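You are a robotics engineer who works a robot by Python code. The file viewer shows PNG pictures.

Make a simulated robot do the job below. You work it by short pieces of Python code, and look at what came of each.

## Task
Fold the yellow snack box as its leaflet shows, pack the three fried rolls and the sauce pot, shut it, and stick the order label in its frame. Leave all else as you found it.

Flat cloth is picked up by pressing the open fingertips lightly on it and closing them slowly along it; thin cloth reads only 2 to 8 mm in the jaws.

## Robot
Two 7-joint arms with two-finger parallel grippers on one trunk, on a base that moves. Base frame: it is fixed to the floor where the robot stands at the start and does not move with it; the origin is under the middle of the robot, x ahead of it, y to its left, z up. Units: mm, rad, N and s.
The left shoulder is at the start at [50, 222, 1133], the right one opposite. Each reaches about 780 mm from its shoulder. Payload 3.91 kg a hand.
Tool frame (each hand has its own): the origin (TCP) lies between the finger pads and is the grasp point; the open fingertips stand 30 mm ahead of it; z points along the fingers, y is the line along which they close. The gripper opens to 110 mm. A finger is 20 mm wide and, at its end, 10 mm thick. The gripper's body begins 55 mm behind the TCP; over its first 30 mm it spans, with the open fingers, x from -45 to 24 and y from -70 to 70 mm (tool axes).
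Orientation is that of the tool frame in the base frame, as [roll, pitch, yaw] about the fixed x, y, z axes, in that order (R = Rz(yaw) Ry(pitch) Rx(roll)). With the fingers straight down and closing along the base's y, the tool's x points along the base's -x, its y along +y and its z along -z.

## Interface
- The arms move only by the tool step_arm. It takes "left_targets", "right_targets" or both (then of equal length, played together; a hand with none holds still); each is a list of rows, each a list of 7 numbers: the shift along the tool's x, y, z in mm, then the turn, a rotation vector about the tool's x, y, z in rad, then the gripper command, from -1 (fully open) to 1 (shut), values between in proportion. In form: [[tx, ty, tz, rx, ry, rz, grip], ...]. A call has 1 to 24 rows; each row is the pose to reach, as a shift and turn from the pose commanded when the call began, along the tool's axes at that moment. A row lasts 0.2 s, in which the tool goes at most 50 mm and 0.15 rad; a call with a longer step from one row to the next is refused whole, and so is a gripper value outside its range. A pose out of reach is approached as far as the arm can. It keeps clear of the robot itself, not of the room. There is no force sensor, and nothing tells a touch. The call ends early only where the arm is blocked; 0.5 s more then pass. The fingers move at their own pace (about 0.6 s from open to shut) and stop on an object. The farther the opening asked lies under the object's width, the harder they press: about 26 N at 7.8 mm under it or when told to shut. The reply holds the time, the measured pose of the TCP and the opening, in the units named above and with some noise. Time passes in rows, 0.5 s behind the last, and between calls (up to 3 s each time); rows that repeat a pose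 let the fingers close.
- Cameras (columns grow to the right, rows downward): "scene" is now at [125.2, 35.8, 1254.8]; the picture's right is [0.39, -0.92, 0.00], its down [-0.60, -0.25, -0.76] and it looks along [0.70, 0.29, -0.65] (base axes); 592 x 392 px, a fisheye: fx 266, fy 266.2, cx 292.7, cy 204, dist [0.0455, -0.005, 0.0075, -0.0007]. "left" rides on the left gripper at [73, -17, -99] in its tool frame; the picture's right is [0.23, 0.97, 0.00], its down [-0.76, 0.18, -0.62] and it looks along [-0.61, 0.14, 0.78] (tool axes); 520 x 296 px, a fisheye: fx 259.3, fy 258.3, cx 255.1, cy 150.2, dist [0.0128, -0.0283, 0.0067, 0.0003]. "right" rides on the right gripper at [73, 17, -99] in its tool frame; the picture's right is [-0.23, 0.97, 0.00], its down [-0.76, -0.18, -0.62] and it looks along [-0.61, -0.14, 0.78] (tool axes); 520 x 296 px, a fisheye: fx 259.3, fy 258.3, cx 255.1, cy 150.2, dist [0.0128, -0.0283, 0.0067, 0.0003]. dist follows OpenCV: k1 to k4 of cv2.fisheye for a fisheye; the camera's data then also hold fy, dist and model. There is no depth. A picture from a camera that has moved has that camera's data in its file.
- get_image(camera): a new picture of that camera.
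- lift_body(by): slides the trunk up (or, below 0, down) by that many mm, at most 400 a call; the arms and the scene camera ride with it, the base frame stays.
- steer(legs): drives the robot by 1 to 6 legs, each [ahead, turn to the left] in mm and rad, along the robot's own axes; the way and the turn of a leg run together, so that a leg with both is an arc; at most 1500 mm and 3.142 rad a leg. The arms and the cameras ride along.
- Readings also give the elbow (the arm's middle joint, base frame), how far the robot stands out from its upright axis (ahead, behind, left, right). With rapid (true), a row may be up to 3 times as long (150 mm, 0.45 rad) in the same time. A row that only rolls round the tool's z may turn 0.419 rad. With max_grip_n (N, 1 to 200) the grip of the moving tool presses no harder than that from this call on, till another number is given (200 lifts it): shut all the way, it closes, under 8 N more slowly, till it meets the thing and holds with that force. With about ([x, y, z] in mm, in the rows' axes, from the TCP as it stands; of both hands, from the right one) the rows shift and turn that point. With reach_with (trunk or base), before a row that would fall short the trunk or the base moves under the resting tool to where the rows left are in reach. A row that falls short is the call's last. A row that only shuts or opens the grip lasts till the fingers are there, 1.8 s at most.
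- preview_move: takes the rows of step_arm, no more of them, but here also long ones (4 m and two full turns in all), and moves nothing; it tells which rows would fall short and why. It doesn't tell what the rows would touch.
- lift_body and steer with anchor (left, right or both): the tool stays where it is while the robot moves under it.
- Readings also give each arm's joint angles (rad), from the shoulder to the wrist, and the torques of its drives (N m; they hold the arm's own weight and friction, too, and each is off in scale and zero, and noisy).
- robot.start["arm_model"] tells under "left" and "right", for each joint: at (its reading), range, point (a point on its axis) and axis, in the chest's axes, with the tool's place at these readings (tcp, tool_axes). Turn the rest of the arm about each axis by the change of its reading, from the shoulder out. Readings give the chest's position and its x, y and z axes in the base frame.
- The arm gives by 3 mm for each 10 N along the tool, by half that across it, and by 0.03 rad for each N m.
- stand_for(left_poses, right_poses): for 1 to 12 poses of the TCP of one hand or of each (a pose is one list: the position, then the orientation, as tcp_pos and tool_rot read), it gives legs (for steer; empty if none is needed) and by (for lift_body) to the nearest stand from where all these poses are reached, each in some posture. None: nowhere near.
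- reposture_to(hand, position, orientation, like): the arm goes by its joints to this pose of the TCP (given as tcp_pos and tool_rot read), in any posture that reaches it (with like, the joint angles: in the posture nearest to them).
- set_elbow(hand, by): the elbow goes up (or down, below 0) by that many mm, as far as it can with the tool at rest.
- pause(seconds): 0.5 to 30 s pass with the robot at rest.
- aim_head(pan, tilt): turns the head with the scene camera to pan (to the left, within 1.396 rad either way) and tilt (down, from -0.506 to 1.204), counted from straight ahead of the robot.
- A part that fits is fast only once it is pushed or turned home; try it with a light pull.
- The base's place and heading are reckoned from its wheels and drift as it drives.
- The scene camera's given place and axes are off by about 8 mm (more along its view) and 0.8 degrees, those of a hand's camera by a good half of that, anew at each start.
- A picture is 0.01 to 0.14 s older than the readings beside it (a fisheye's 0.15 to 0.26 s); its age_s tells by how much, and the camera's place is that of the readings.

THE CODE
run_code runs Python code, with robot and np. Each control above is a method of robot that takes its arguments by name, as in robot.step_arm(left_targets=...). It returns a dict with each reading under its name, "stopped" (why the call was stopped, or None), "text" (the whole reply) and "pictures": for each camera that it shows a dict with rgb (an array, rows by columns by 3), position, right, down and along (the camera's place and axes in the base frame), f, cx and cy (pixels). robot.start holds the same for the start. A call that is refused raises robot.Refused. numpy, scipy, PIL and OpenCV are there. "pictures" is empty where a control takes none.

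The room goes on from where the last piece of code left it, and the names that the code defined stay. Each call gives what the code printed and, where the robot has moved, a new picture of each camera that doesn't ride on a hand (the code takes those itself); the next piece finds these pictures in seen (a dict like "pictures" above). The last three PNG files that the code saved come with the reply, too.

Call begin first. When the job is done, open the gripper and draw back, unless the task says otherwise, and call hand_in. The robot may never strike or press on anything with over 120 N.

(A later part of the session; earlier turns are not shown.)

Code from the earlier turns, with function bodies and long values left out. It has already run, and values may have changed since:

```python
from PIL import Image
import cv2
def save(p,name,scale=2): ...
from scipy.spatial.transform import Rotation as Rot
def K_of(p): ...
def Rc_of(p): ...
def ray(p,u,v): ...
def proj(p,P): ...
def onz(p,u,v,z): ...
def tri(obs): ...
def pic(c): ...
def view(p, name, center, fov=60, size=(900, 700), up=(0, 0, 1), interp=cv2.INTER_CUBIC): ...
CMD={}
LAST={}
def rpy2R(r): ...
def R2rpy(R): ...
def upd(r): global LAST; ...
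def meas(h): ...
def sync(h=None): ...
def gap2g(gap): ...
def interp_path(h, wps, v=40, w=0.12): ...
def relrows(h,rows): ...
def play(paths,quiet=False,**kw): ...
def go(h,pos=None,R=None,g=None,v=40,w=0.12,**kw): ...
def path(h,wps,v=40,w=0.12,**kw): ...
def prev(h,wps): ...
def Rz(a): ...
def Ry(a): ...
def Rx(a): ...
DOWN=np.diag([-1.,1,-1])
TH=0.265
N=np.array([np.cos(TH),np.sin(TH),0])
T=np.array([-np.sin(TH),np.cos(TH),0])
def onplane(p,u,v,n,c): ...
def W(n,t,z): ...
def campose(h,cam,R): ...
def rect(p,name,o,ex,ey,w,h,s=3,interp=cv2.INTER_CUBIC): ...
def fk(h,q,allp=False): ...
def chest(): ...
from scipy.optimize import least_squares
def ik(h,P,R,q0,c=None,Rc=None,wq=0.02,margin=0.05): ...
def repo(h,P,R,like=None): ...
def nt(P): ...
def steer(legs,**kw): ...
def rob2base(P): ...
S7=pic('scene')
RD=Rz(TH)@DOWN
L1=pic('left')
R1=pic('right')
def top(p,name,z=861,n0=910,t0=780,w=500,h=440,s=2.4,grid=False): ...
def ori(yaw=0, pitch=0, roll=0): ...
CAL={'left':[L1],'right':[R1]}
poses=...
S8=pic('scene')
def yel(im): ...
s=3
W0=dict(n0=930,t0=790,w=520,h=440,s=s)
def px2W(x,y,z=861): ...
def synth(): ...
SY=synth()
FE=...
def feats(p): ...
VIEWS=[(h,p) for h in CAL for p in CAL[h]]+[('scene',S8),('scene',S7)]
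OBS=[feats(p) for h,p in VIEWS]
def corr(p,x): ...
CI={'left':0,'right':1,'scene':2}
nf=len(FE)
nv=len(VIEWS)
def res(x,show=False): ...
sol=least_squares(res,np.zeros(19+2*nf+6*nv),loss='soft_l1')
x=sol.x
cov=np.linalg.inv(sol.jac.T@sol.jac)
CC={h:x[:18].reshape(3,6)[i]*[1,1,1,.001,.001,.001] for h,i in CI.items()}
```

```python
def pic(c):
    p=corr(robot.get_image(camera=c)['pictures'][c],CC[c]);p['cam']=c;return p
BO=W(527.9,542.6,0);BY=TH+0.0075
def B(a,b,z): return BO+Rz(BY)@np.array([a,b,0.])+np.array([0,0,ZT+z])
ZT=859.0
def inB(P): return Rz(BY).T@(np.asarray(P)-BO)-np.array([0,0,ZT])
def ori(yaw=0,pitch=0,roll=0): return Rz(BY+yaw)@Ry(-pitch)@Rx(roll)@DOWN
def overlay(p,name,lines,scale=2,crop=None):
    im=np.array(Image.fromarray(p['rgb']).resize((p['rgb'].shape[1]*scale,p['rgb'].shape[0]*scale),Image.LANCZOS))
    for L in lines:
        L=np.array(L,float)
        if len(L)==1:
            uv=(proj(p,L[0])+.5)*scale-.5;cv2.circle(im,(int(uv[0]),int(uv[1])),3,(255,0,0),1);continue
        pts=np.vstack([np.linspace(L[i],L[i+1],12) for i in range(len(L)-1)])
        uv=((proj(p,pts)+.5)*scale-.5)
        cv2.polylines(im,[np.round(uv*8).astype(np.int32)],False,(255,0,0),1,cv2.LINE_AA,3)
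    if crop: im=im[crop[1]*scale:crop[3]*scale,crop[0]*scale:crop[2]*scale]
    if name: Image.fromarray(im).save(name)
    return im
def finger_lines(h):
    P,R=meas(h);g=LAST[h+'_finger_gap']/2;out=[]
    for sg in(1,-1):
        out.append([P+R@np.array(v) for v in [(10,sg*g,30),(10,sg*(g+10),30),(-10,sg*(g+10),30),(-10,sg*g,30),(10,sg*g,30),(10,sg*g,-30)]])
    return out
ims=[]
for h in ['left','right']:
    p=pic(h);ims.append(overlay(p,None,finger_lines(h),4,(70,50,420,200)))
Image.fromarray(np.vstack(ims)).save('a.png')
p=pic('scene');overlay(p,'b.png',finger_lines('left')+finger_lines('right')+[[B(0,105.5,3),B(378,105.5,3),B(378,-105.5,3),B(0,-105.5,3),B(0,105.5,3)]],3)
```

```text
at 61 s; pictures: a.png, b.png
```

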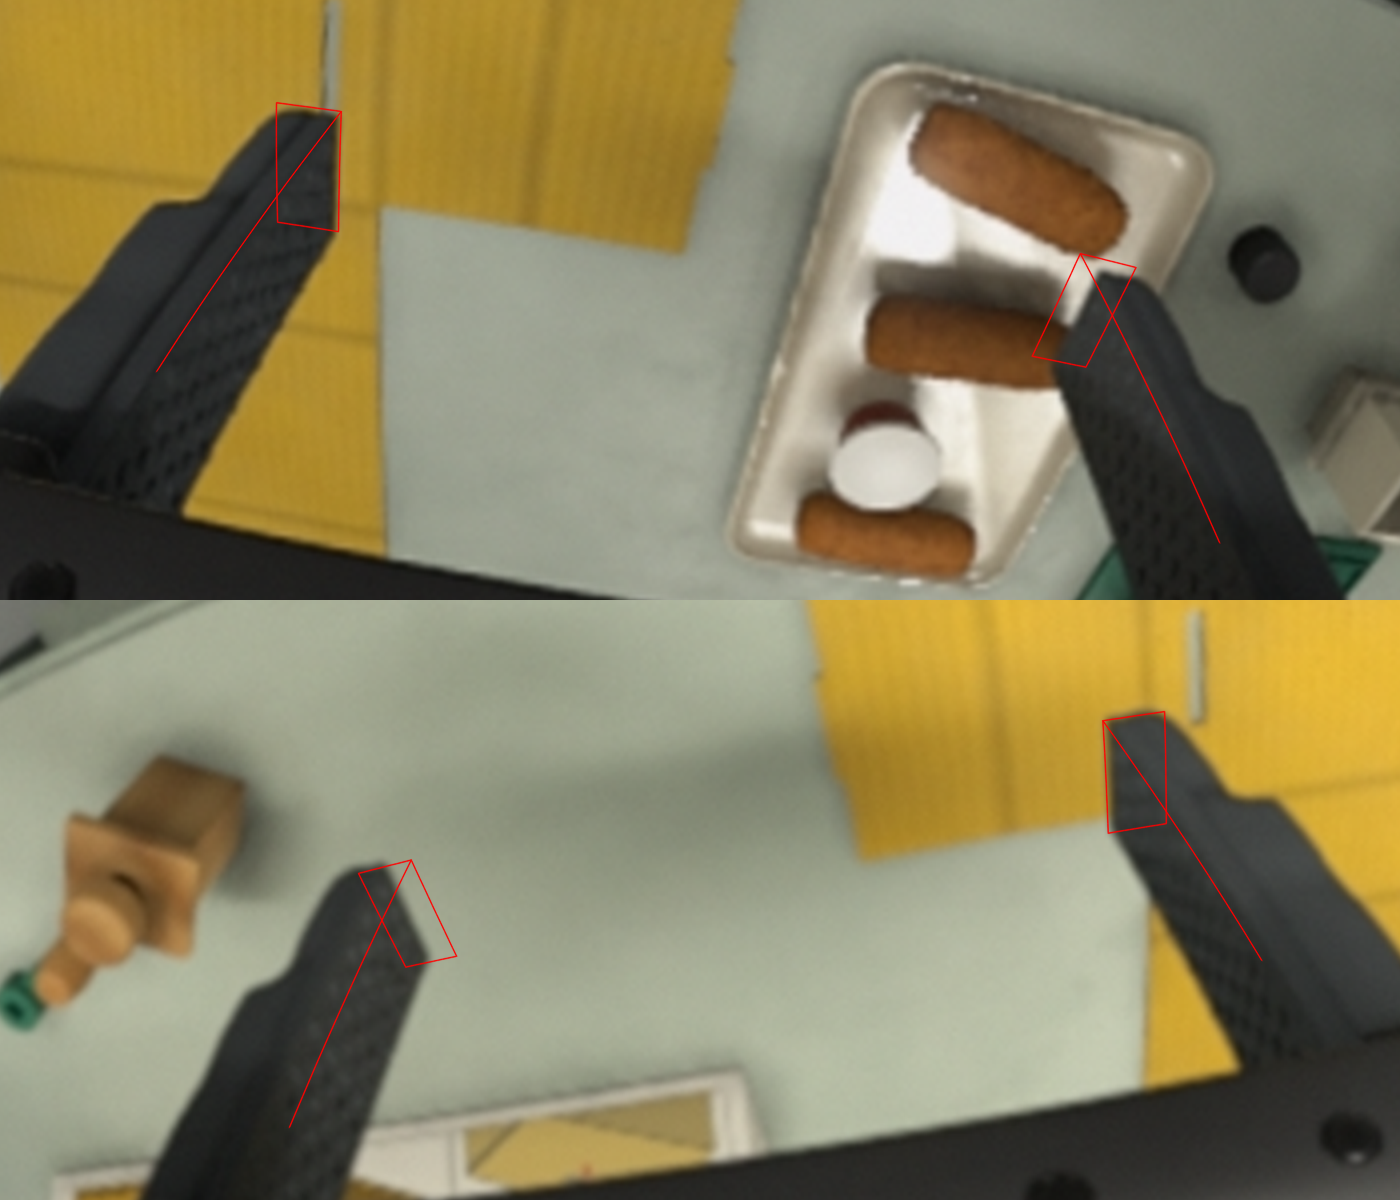

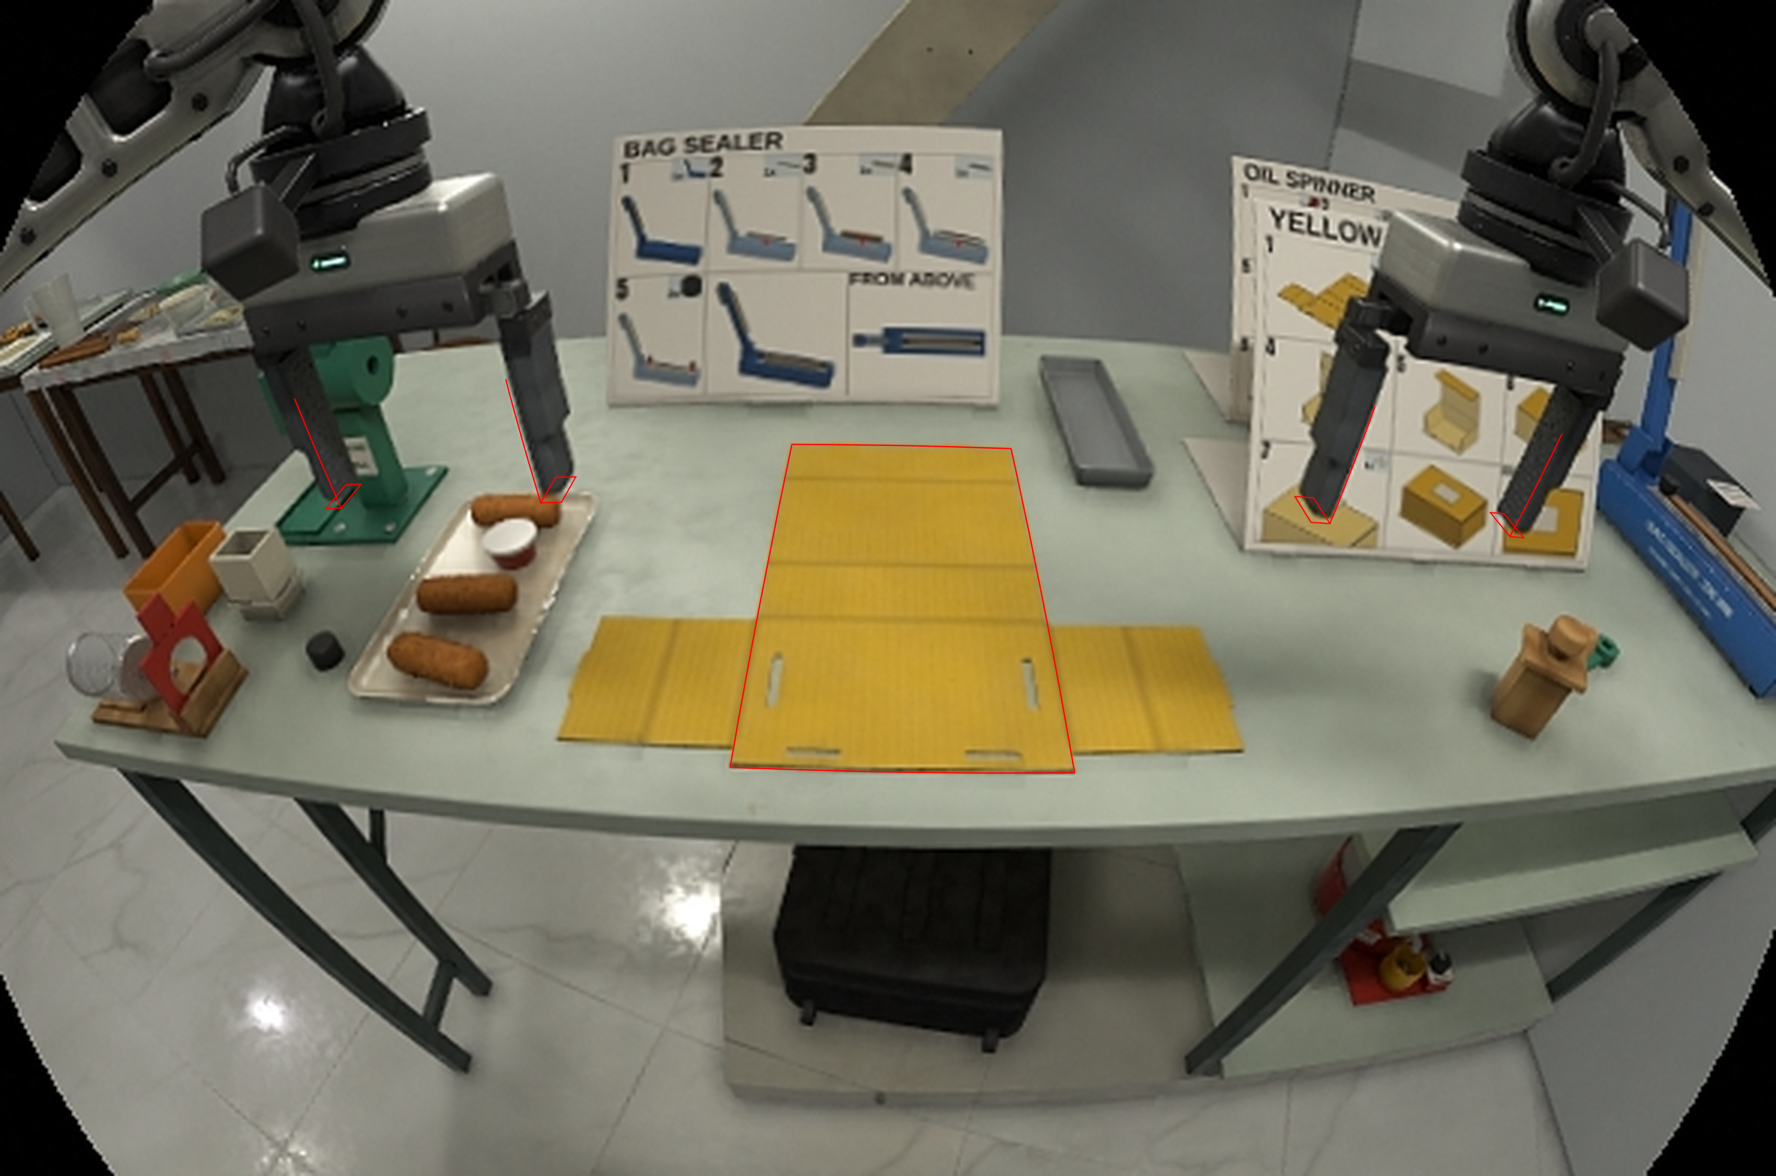

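```python
TIP={'left':[((10,-1),(338,117)),((-10,-1),(335,233)),((10,1),(1100,272)),((-10,1),(1055,365))],'right':[((10,-1),(387,266)),((-10,-1),(428,355)),((10,1),(1108,120)),((-10,1),(1114,232))]}
RAW={h:robot.get_image(camera=h)['pictures'][h] for h in TIP};TP={h:meas(h) for h in TIP}
res0=res
def res2(x,show=False):
    r=list(res0(x[:-2],show));cam=x[:18].reshape(3,6)*[1,1,1,.001,.001,.001]
    for h in TIP:
        q=corr(RAW[h],cam[CI[h]]);P,R=TP[h]
        for (xx,sg),(u,v) in TIP[h]:
            e=proj(q,P+R@np.array([xx,sg*(55+x[-1]),30+x[-2]]))-np.array([(u+.5)/4-.5+70,(v+.5)/4-.5+50]);r+=list(e/0.8)
            if show: print(h,e)
    return np.array(r+[x[-1]/1,x[-2]/3])
sol=least_squares(res2,np.r_[x,0,0],loss='soft_l1');x2=sol.x;res2(x2,True)
print(x2[:18].reshape(3,6),'z',861+x2[18],x2[-2:])
PTS=np.array(FE)+x2[19:19+2*nf].reshape(nf,2)+[528,535];print(PTS)
```

```text
left 0.23 [-0.02  0.22  0.26 -0.73  0.22 -0.16]
left 0.37 [ 0.08 -0.15 -0.17  0.31 -0.3  -0.94]
left 0.68 [ 0.68  0.7  -0.21 -1.23  2.29 -1.01]
left 2.14 [-0.09 -1.   -0.22  1.06 -1.24 14.56]
left 0.63 [ 0.43  1.12  0.03 -1.11  0.46 -0.64]
left 0.5 [-0.66  0.44  1.55 -0.87 -0.43 -0.33]
left 3.95 [ 1.21 -2.14  0.03  1.88  1.71  3.21]
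right 0.36 [-0.7  -1.1  -0.34  2.65 -1.24  0.07]
right 0.58 [-0.38  0.77  0.01 -1.87 -0.14  1.22]
right 0.78 [-0.38  0.6   0.27 -1.2  -3.64  3.82]
right 1.7 [ 0.12 -0.18  0.01 -0.08  0.65 -1.96]
right 0.43 [ 0.67  0.53 -0.33 -0.97  4.6   0.54]
right 0.51 [-0.05  0.06  0.41 -0.14 -0.58 -1.03]
right 1.37 [-0.65 -3.41 -0.33  2.95 -0.42 -2.06]
scene 5.58 [ 0.08  0.05 -0.16 -0.13  0.12 -0.18]
scene 0.47 [-0.13 -0.03  0.14  0.26 -0.22 -0.03]
left [-0.33 -0.46]
left [-0.3   0.74]
left [ 0.38 -1.79]
left [-0.83  0.34]
right [ 0.18 -0.78]
right [1.55 1.14]
right [ 0.23 -0.24]
right [-0.12  0.23]
[[ -0.45  -1.64   0.04 -12.82  10.18   6.43]
 [  0.05   2.64 -10.    -9.31   2.02  -3.68]
 [ -7.05   2.67  -6.18   6.71  -5.04 -14.79]] z 862.5280064287219 [-0.46  1.83]
[[538.49 764.66]
 [654.85 766.16]
 [544.22 320.68]
 [660.17 321.87]
 [656.15 648.42]
 [659.1  439.17]
 [526.55 647.16]
 [529.03 437.72]
 [598.2  627.84]
 [600.18 458.46]
 [538.1  597.48]
 [539.57 487.38]
 [901.97 651.12]
 [904.13 441.73]]
at 61 s; pictures: none, as the robot has not moved
```

```python
CC={h:x2[:18].reshape(3,6)[i]*[1,1,1,.001,.001,.001] for h,i in CI.items()}
BO=W(527.8,542.4,0);BY=TH+0.012;ZT=859.5
RD=ori()
def tcp_for(tip,R,off=(0,0,30)): return np.asarray(tip)-R@np.array(off,float)
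def tip(h,off=(0,0,30)):
    P,R=meas(h);return inB(P+R@np.array(off,float))
def jac(h):
    c,Rc=chest();P,R,pts,axs=fk(h,LAST[h+'_joint angles'],True);P=P+R@np.array([0,0,30.])
    return Rz(BY).T@Rc@np.cross(axs,(P-pts)/1000).T
def force(h,t0):
    J=jac(h);dt=np.array(LAST[h+'_joint torques'])-t0;w=1/np.array([.5,.5,.3,.3,.06,.06,.05])
    return -np.linalg.lstsq((J.T*w[:,None]),dt*w,rcond=None)[0]
play({'left':interp_path('left',[(B(180,180,120),RD,1),(tcp_for(B(180,180,12),RD),RD)]),'right':interp_path('right',[(B(60,-260,120),RD,1),(tcp_for(B(60,-260,12),RD),RD)])})
t0={h:np.array(LAST[h+'_joint torques']) for h in CMD}
for z in [8,5,3,2,1,0,-1,-2,-3]:
    play({'left':interp_path('left',[(tcp_for(B(180,180,z),RD),RD)]),'right':interp_path('right',[(tcp_for(B(60,-260,z),RD),RD)])},quiet=True)
    print(z,*[(tip(h),force(h,t0[h])) for h in ['left','right']])
    if max(force(h,t0[h])[2] for h in CMD)>12: break
print(LAST['left_finger_gap'],LAST['right_finger_gap'])
save(pic('right'),'a.png');save(pic('left'),'b.png')
```

```text
left at [491.4 884.  898.8] err [ 0.17 -0.07 -2.7 ] rerr(mrad) [-2.22 -1.67 -4.41] gap 0.1 t 62.6
right at [496.7 427.8 901.3] err [ 0.57 -0.22 -0.2 ] rerr(mrad) [-5.93  0.39  1.6 ] gap 0.0 t 62.6
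8 (array([180.85, 180.35,   3.2 ]), array([ 0.22,  0.02, -0.23])) (array([  60.24, -260.6 ,    7.7 ]), array([-0.12, -0.  ,  0.97]))
5 (array([179.9 , 180.31,   1.3 ]), array([ 0.33,  0.17, -0.41])) (array([  60.89, -259.63,    3.9 ]), array([-0.33,  0.07,  1.62]))
3 (array([180.48, 180.14,   0.5 ]), array([ 0.55,  0.  , -0.38])) (array([  60.55, -259.74,    2.8 ]), array([-0.27,  0.04,  1.73]))
2 (array([180.54, 180.14,   0.5 ]), array([0.76, 0.03, 1.15])) (array([  60.1 , -260.96,    1.2 ]), array([-0.3 , -0.03,  1.51]))
1 (array([180.54, 180.14,   0.5 ]), array([-0.34,  0.52,  4.45])) (array([  60.1 , -260.96,    0.7 ]), array([-0.2 , -0.09,  2.24]))
0 (array([180.44, 180.11,   0.5 ]), array([0.81, 0.05, 4.44])) (array([  60.37, -260.64,    0.  ]), array([-0.04,  1.64,  4.72]))
-1 (array([180.44, 180.11,   0.5 ]), array([-0.48,  0.6 ,  7.3 ])) (array([  60.43, -260.64,    0.  ]), array([-0.37,  1.32,  6.69]))
-2 (array([180.48, 180.14,   0.5 ]), array([-2.49,  0.97,  8.99])) (array([  60.43, -260.64,    0.  ]), array([0.65, 1.82, 5.86]))
-3 (array([180.48, 180.08,   0.5 ]), array([-2.2 ,  0.08, 10.15])) (array([  60.37, -260.61,    0.  ]), array([-0.48,  1.26, 10.41]))
0.1 0.0
at 67 s; pictures: scene, a.png, b.png
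```

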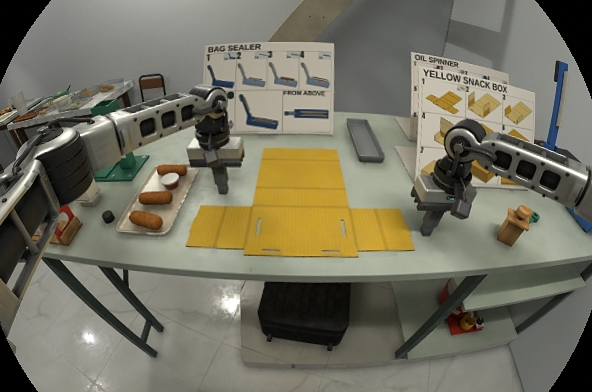

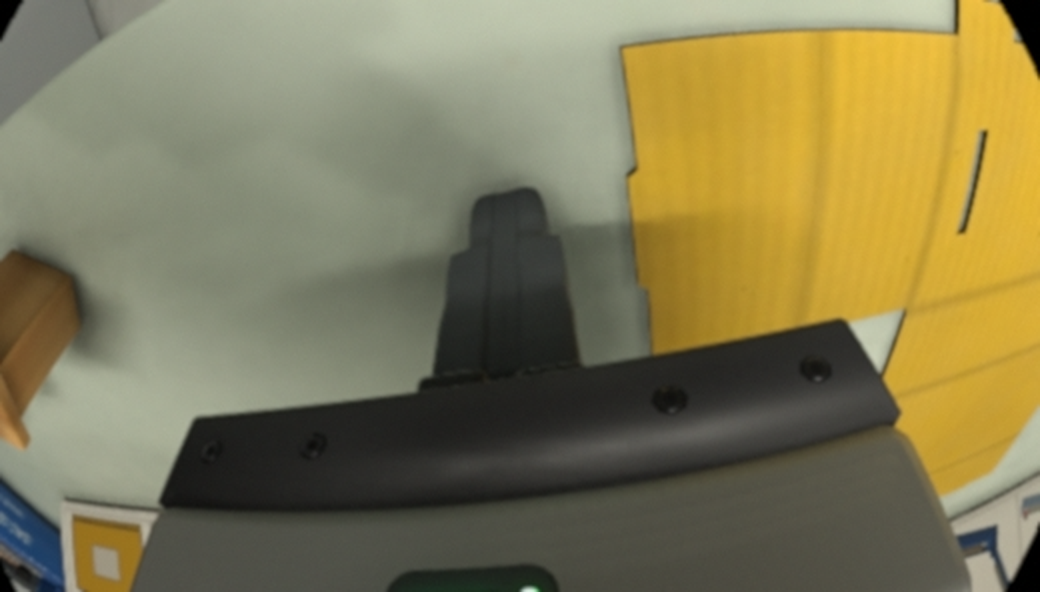

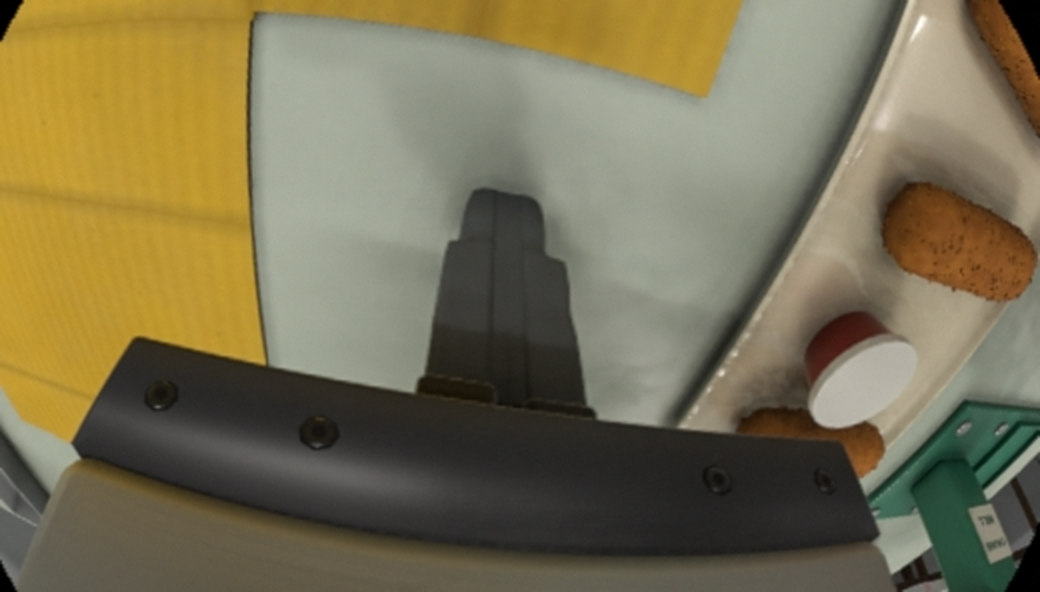

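```python
def both(l,r,v=40,w=0.12,**kw): return play({'left':interp_path('left',l,v,w),'right':interp_path('right',r,v,w)},**kw)
def settle(h,n=1):
    tgt=CMD[h]
    for i in range(n):
        sync(h);go(h,tgt[0],tgt[1],quiet=True)
both([(B(180,180,100),RD)],[(B(60,-260,100),RD)],quiet=True)
RH=ori(-0.35,0.75);LOW=(10,0,30)
RW=ori(-np.pi/2)
prev('left',[(B(60,80,120),RH),(tcp_for(B(40,20,20),RH,LOW),RH)]);prev('right',[(B(70,-250,100),RW),(B(70,-250,40),RW)])
both([(B(60,80,120),RH),(tcp_for(B(40,20,20),RH,LOW),RH)],[(B(70,-250,100),RW),(B(70,-250,45),RW)])
settle('left');settle('right')
print(tip('left',LOW),tip('right'),LAST['left_joint angles'],LAST['right_joint angles'],LAST['left_elbow'],LAST['right_elbow'])
save(pic('right'),'a.png');save(pic('left'),'b.png')
```

```text
every row is in reach
every row is in reach
left at [386.4 693.  906.7] err [-0.82  0.16 -1.57] rerr(mrad) [-1.3  -1.91  1.32] gap 0.1 t 71.8
right at [503.1 439.4 904.8] err [ 0.08 -0.97  0.3 ] rerr(mrad) [-1.49 -2.08  2.21] gap 0.0 t 71.8
[39.73 20.02 19.96] [  71.76 -250.21   14.1 ] [1.48, 0.497, -1.782, 2.133, -2.541, 1.267, -1.642] [1.548, 0.876, -1.653, 1.63, -1.593, 1.473, -0.815] [184.1, 973.7, 1096.9] [340.5, 204.4, 1122.9]
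at 73 s; pictures: scene, a.png, b.png
```

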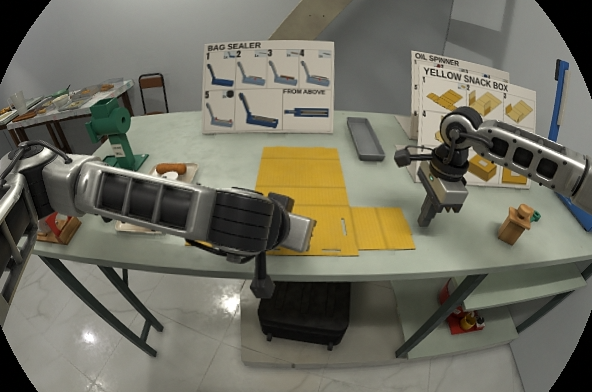

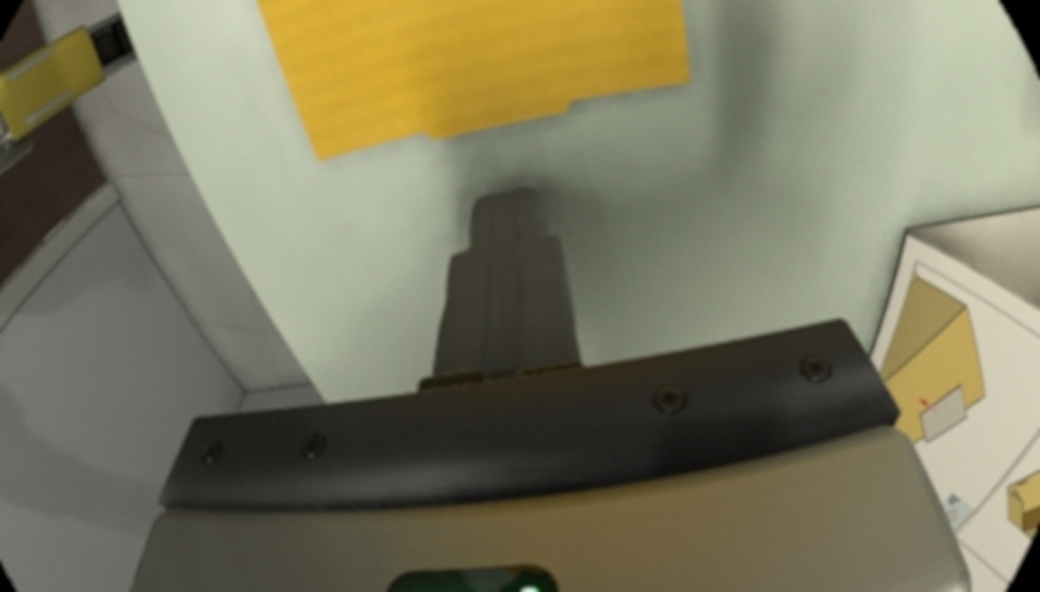

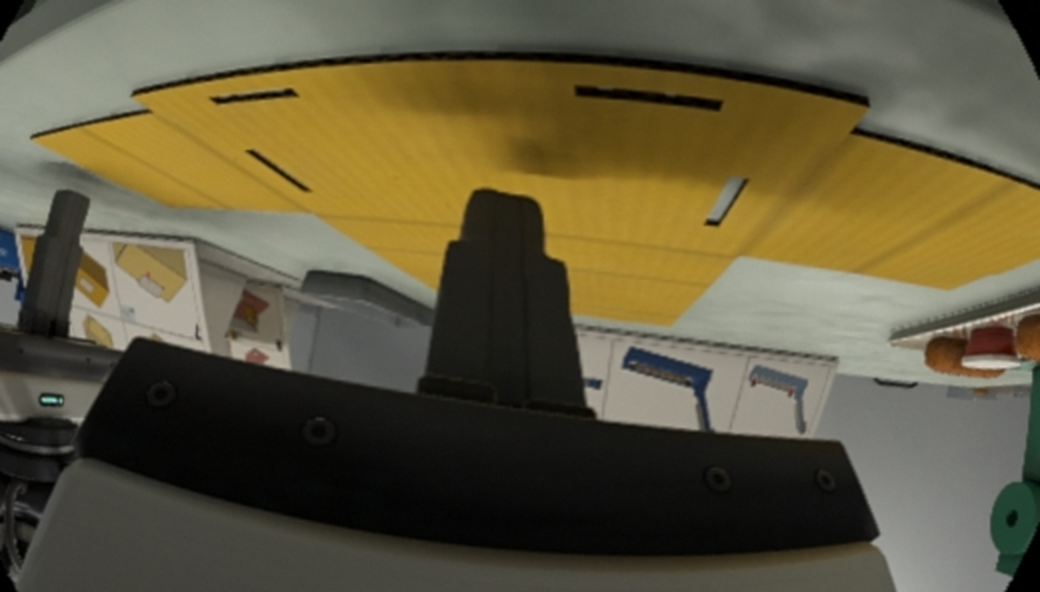

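```python
def onB(p,u,v,z,sc=2): return inB(onz(p,(u+.5)/sc-.5,(v+.5)/sc-.5,ZT+z))
p=pic('right')
for uv in [(321,159),(425,134),(435,140),(570,112),(574,102),(690,83)]: print(onB(p,*uv,2))
T0={}
def tare(h): T0[h]=np.array(LAST[h+'_joint torques'])
def F(h): return force(h,T0[h]).round(1)
go('left',tcp_for(B(40,20,8),RH,LOW),v=10);tare('left')
for z in [3,0,-3]:
    go('left',tcp_for(B(40,20,z),RH,LOW),quiet=True);print(z,tip('left',LOW),F('left'))
go('right',tcp_for(B(70,-243,5),RW),v=10);tare('right')
for z in [1,-0.5]:
    go('right',tcp_for(B(70,-243,z),RW),quiet=True);print(z,tip('right'),F('right'))
save(pic('right'),'a.png')
def lv(name='b.png',c=(50,-130,50),fov=80,h='left'): 
    p=pic(h);view(p,name,B(*c),fov=fov,size=(1000,700));return p
lv()
```

```text
[  16.68 -220.35    2.  ]
[  51.8 -221.5    2. ]
[  54.19 -224.17    2.  ]
[  95.47 -224.36    2.  ]
[  97.17 -221.47    2.  ]
[ 132.66 -221.03    2.  ]
left at [388.  693.5 895. ] err [ 0.78  0.66 -1.27] rerr(mrad) [-1.3  -1.91  1.32] gap 0.1 t 73.7
3 [40.68 19.76  3.7 ] [ 0.8 -0.5  1.6]
0 [40.54 19.61  3.55] [-2.1  2.1  8.4]
-3 [40.54 19.69  3.43] [-3.4  3.5 14.4]
right at [503.1 446.2 894. ] err [ 2.   -0.91 -0.5 ] rerr(mrad) [-1.48 -2.08  4.21] gap 0.0 t 76.0
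1 [  71.45 -243.26   -0.2 ] [-2.2 -0.5  5.4]
-0.5 [  71.54 -243.28   -0.2 ] [-2.7 -0.8  6.3]
at 78 s; pictures: scene, a.png, b.png
```

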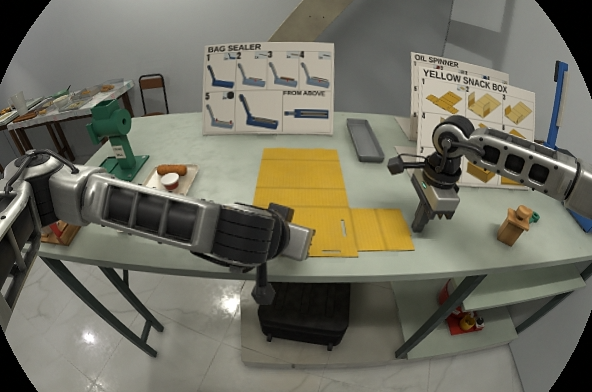

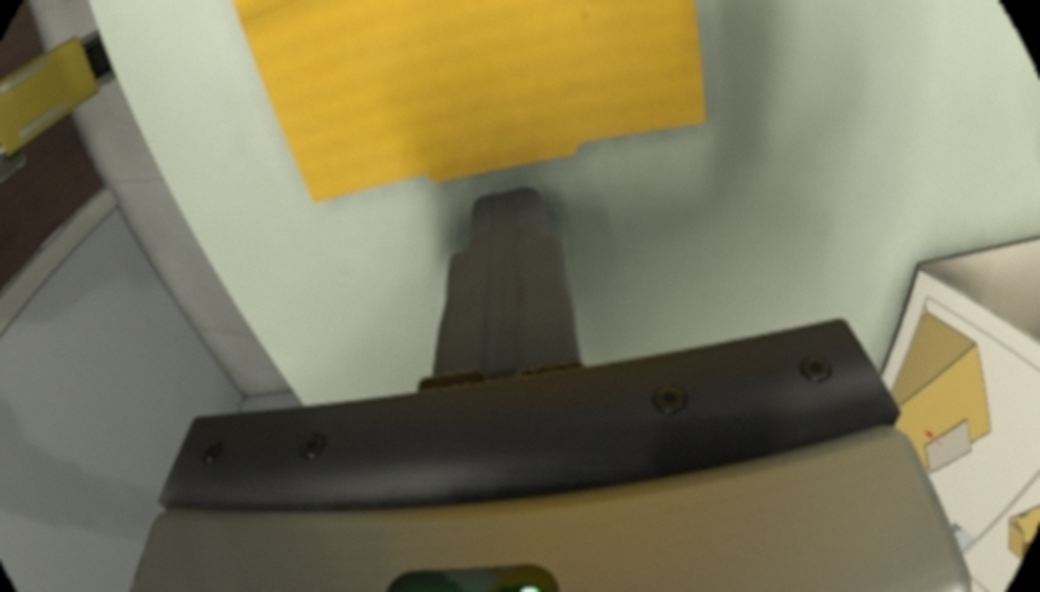

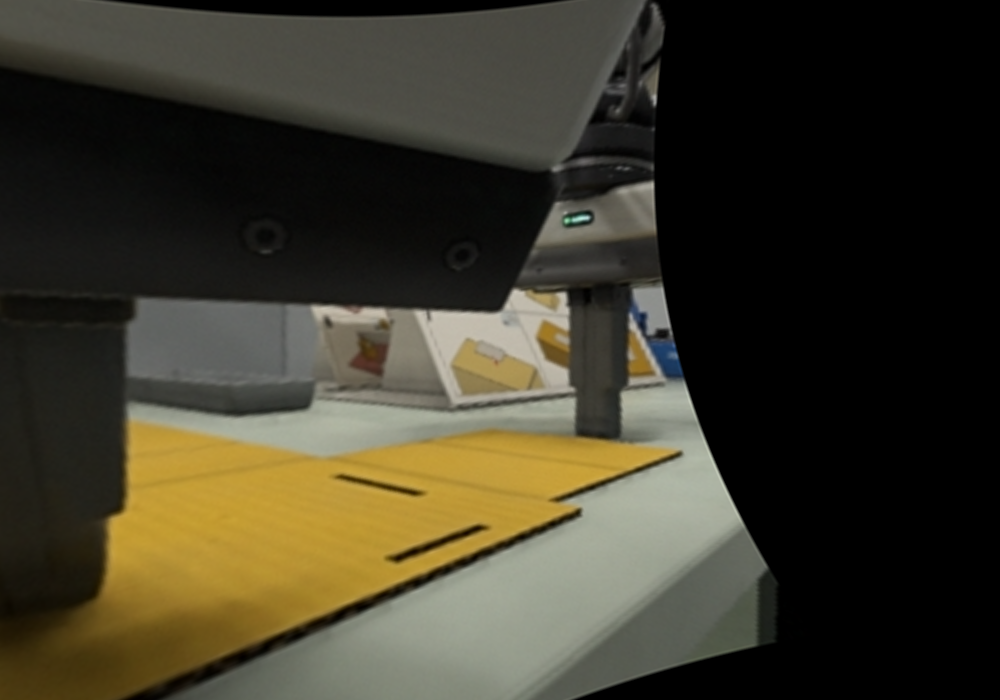

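```python
go('right',tcp_for(B(73,-238,2),RW),quiet=True);print(tip('right'),F('right'))
for b in [-236,-235,-234,-233,-232]:
    go('right',tcp_for(B(73,b,1.5),RW),quiet=True);f=F('right');print(b,tip('right'),f,F('left'))
    if f[1]<-5: break
save(pic('right'),'a.png')
```

```text
[  75.77 -237.94    0.4 ] [-0.4 -0.  -0. ]
-236 [  74.87 -236.33    0.8 ] [-0.3  0.3  0.9] [-1.5  2.2 12.9]
-235 [  76.31 -235.28    0.2 ] [-0.4 -0.6  1.8] [-0.9  2.  12.4]
-234 [  76.44 -235.28    0.2 ] [-1.8 -2.2  4.1] [-1.7  2.9 13. ]
-233 [  75.64 -234.7     0.1 ] [-1.  -3.1  2.5] [-0.1  1.9 12.1]
-232 [  75.71 -234.61    0.2 ] [-1.  -3.7  2.5] [-1.1  2.7 12.8]
at 80 s; pictures: scene, a.png
```

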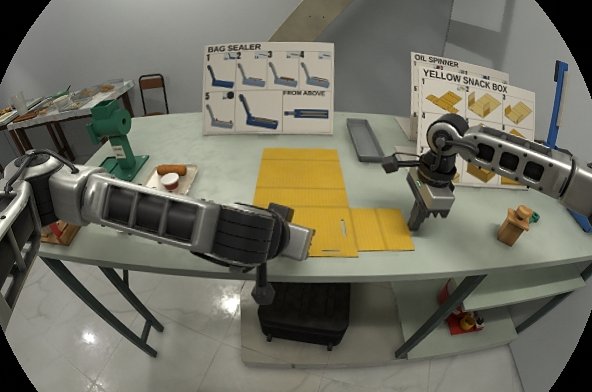

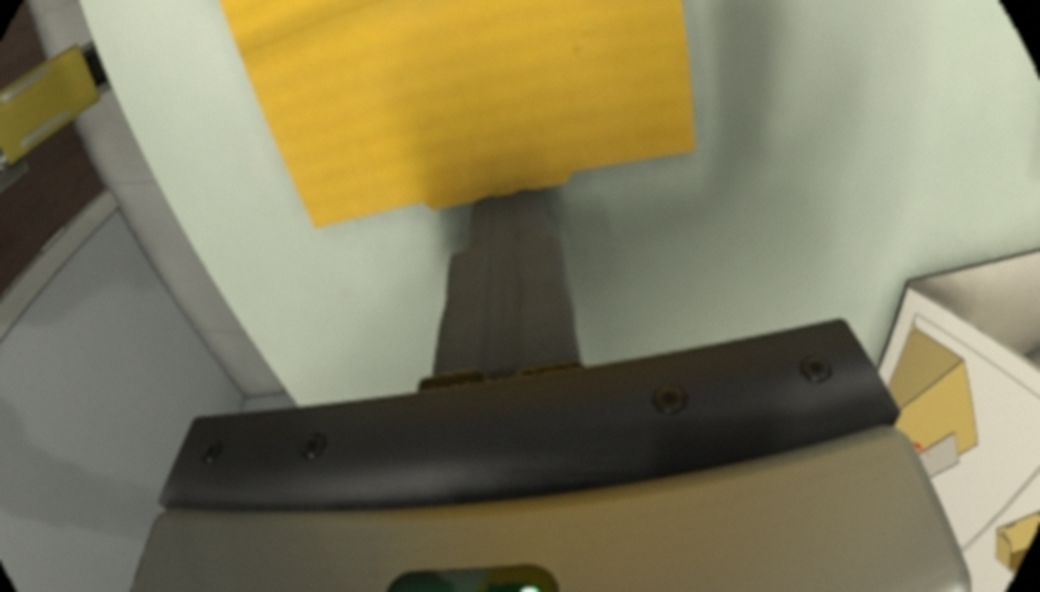

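```python
HB=104.8
def arc(sg,r,th,a=73,dz=1.5,R=None): 
    th=np.radians(th);return (tcp_for(B(a,sg*(HB+r*np.cos(th)+10),dz+r*np.sin(th)),R),R)
path('right',[arc(-1,116.3,t,R=RW) for t in [0,1,2,4,6,9,12]])
print(tip('right'),F('right'),F('left'))
save(pic('right'),'a.png');lv()
```

```text
right at [500.5 461.3 914.6] err [ 0.46 -0.52 -0.58] rerr(mrad) [ 1.4  -1.26  1.2 ] gap 0.0 t 82.2
[  73.35 -229.15   25.1 ] [ 0.2  0.  -0.3] [-0.9  1.8 12.4]
at 82 s; pictures: scene, a.png, b.png
```

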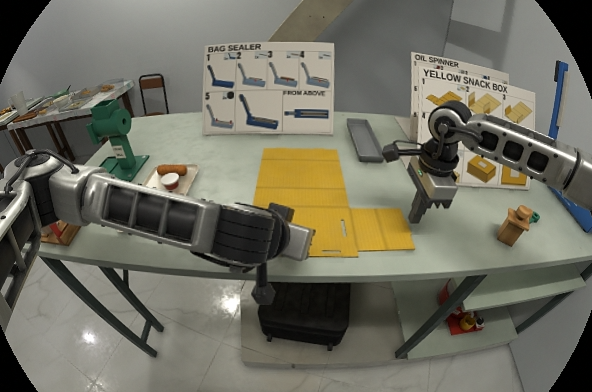

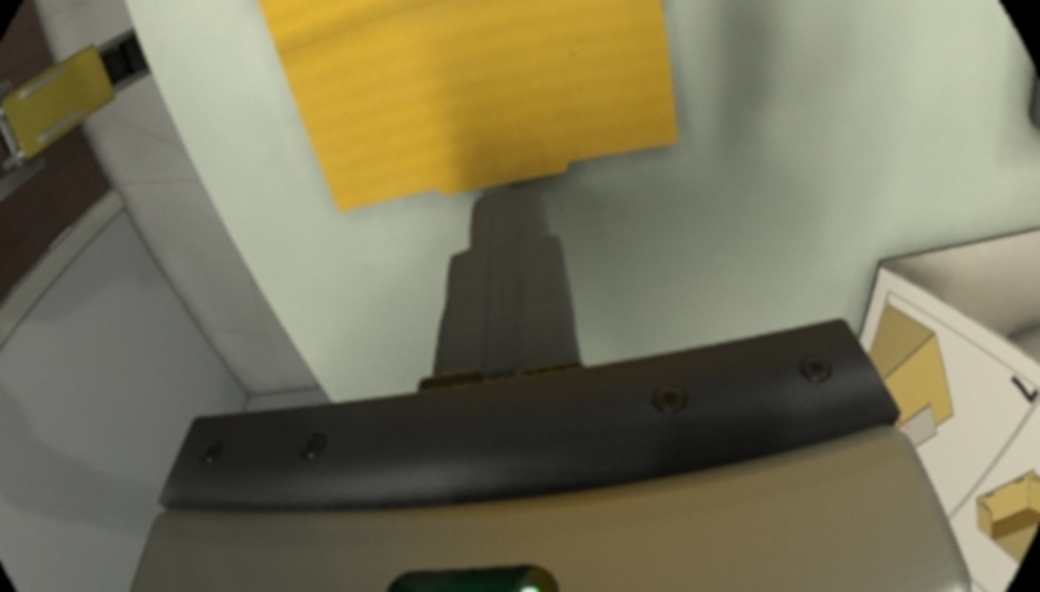

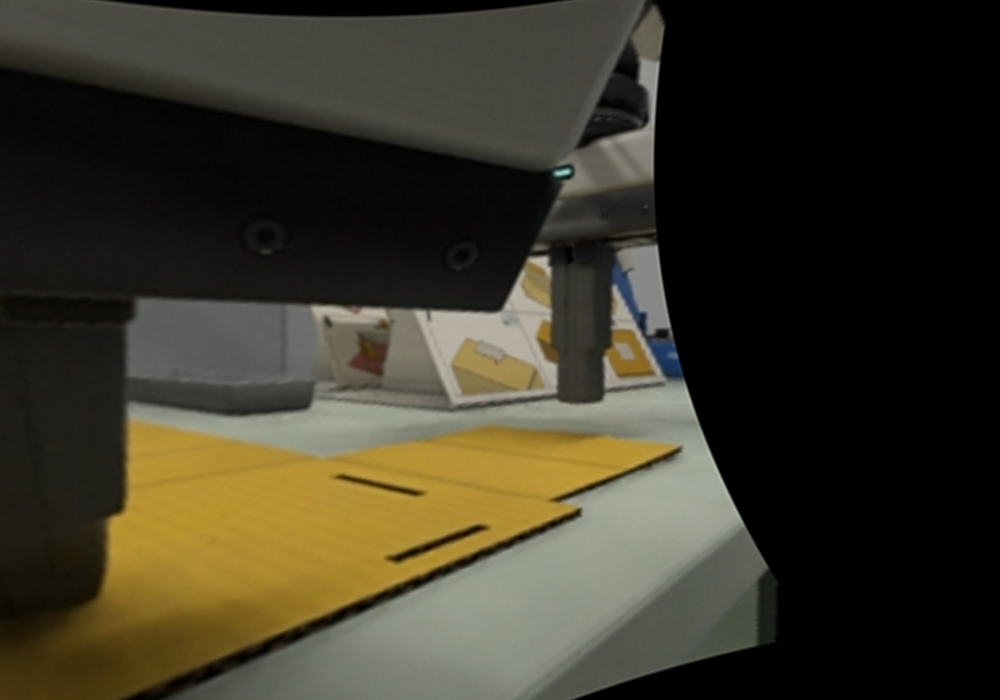

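```python
path('right',[(tcp_for(B(73,-241,20),RW),RW),(tcp_for(B(73,-241,3),RW),RW),(tcp_for(B(73,-238,1.5),RW),RW)],quiet=True);print(tip('right'),F('right'))
ims=[]
for r,t in [(117,0),(115.5,0),(115,2),(114.5,4),(114,6),(113.5,8)]:
    path('right',[arc(-1,r,t,R=RW)],quiet=True);print(r,t,tip('right'),F('right'),F('left'))
    ims.append(view(pic('left'),None,B(50,-190,15),fov=32,size=(500,330)))
Image.fromarray(np.vstack([np.hstack(ims[:3]),np.hstack(ims[3:])])).save('a.png')
```

```text
[  74.23 -240.38    0.4 ] [-0.7 -2.2  3.4]
117 0 [  75.33 -234.66   -1.2 ] [-0.5 -4.9  2.4] [-1.   2.9 12.6]
115.5 0 [  75.35 -234.47   -1.1 ] [-1.1 -6.9  2.8] [-0.9  3.2 12.5]
115 2 [  74.46 -233.65    3.2 ] [ 0.3 -6.5  0. ] [-1.4  3.1 13.2]
114.5 4 [  74.61 -234.94    7.2 ] [ 0.  -6.6 -0.4] [-1.3  3.2 13. ]
114 6 [  74.91 -233.18   10.4 ] [ 0.  -7.4  0.5] [-1.5  3.8 13.1]
113.5 8 [  74.55 -232.5    14.4 ] [ 0.5 -8.5  0.4] [-1.3  3.9 13.1]
at 86 s; pictures: scene, a.png
```

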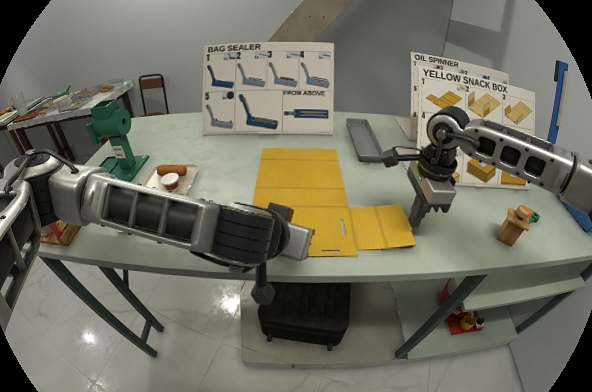

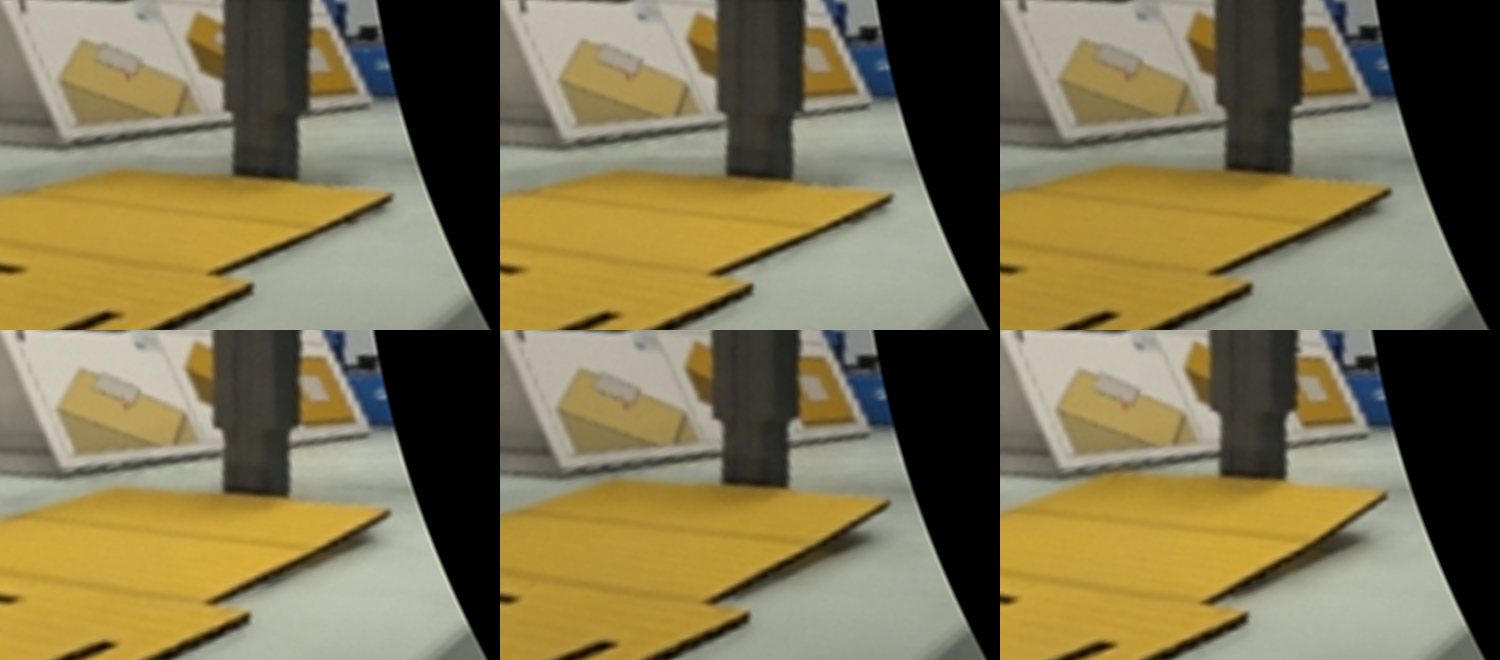

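```python
ims=[]
for seq in [[(113.5,11),(113.5,14)],[(113,17),(113,20)],[(112,24),(111,28)],[(109,31),(106,34)],[(102,36),(98,38)],[(94,39),(90,40)]]:
    path('right',[arc(-1,r,t,R=RW) for r,t in seq],quiet=True);print(seq[-1],tip('right'),F('right'),F('left'))
    ims.append(view(pic('left'),None,B(50,-150,45),fov=50,size=(500,400)))
    if F('right')[1]<-14: break
while len(ims)<6: ims.append(ims[-1]*0)
Image.fromarray(np.vstack([np.hstack(ims[:3]),np.hstack(ims[3:])])).save('a.png')
```

```text
(113.5, 14) [  75.51 -229.8    26.6 ] [ 1.3 -8.6  1.3] [-1.7  4.1 13.4]
(113, 20) [  74.75 -225.5    39.  ] [ 1.4 -7.3  0.7] [-0.9  3.5 12.6]
(111, 28) [  75.46 -215.03   52.2 ] [-0.4 -2.7  0.8] [-1.1  3.1 12.7]
(106, 34) [  74.3  -203.79   59.1 ] [ 0.3 -2.3  0.7] [-1.8  3.2 13.4]
(98, 38) [  75.68 -192.81   60.  ] [-0.1 -1.8  0.5] [-1.4  3.3 13.1]
(90, 40) [  74.93 -185.97   58.9 ] [-1.4 -1.8  2. ] [-1.1  2.9 12.8]
at 91 s; pictures: scene, a.png
```

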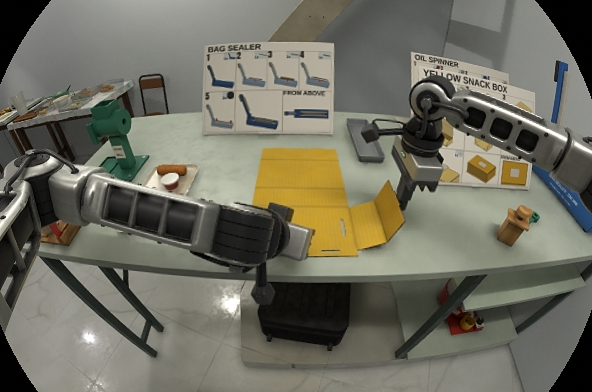

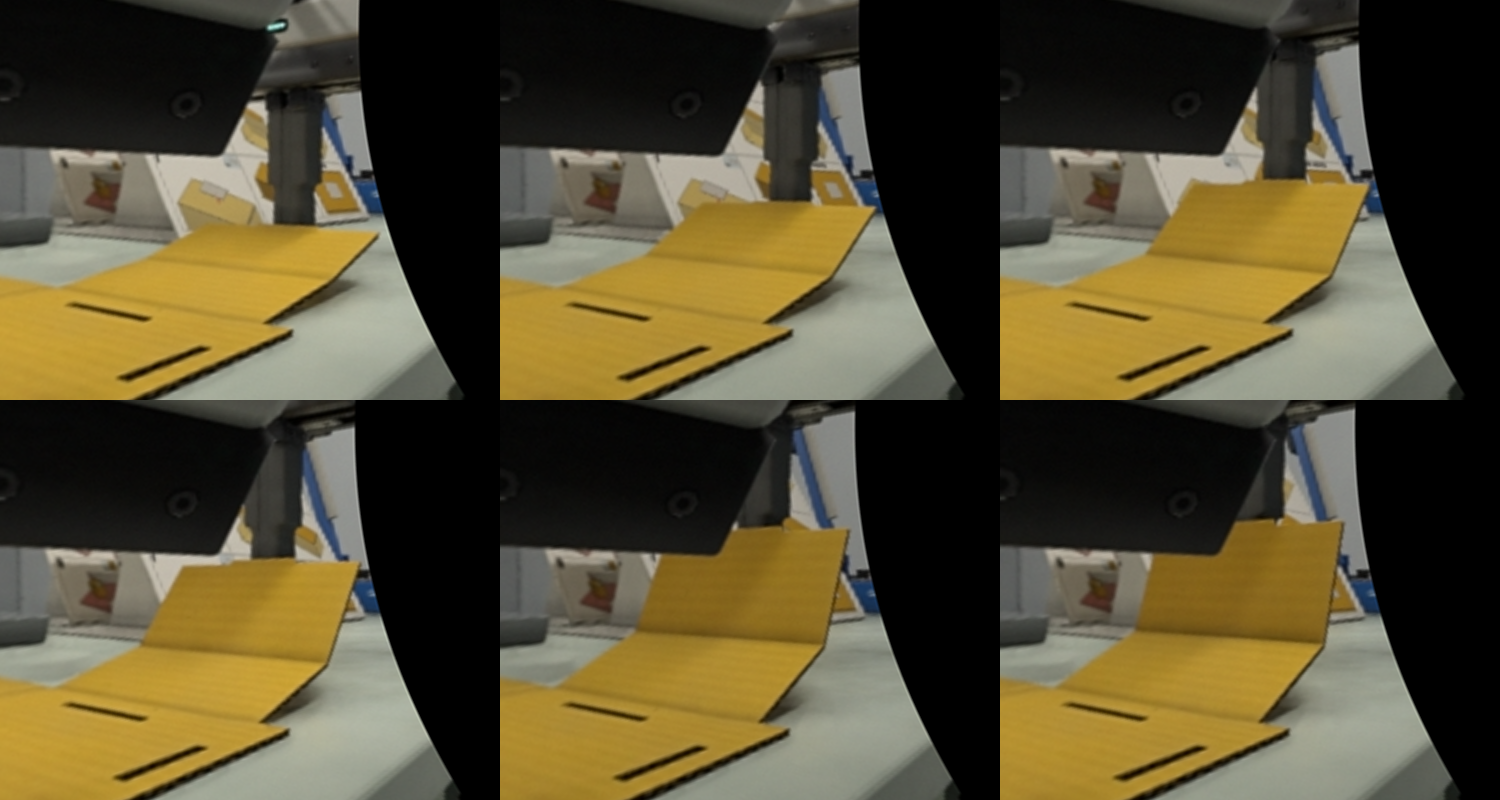

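```python
def prof(p,a=15.5,b0=-60,w=190,z1=140,h=160,s=3):
    # view of plane a=const, image x = -b
    im=rect(p,None,B(a,b0,z1),Rz(BY)@np.array([0,-1.,0]),np.array([0,0,-1.]),w,h,s).copy();ov=im.copy()
    for b in range(int(np.ceil((b0-w)/20)*20),int(b0)+1,20):
        x=int((b0-b)*s);cv2.line(ov,(x,0),(x,im.shape[0]),(0,80,255),1);cv2.putText(im,str(b),(x+2,12),0,0.38,(255,0,0));cv2.putText(ov,str(b),(x+2,12),0,0.38,(255,0,0))
    for z in range(0,int(z1),20):
        y=int((z1-z)*s);cv2.line(ov,(0,y),(im.shape[1],y),(0,80,255),1);cv2.putText(im,str(z),(2,y-2),0,0.38,(255,0,0));cv2.putText(ov,str(z),(2,y-2),0,0.38,(255,0,0))
    return cv2.addWeighted(im,.6,ov,.4,0)
def sv(ims,name='a.png',nc=None):
    nc=nc or len(ims);ims=list(ims)
    while len(ims)%nc: ims.append(ims[0]*0)
    Image.fromarray(np.vstack([np.hstack(ims[i:i+nc]) for i in range(0,len(ims),nc)])).save(name)
i1=[prof(pic('left')),prof(pic('scene'))]
path('right',[(tcp_for(B(73,-215,50),RW),RW),(tcp_for(B(73,-250,30),RW),RW)],v=10)
i2=[prof(pic('left')),prof(pic('scene'))]
sv(i1+i2,nc=2)
```

```text
right at [507.4 440.5 917.5] err [ 1.5 -0.7 -2. ] rerr(mrad) [ 0.44 -1.53  2.2 ] gap 0.0 t 93.4
at 93 s; pictures: scene, a.png
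```

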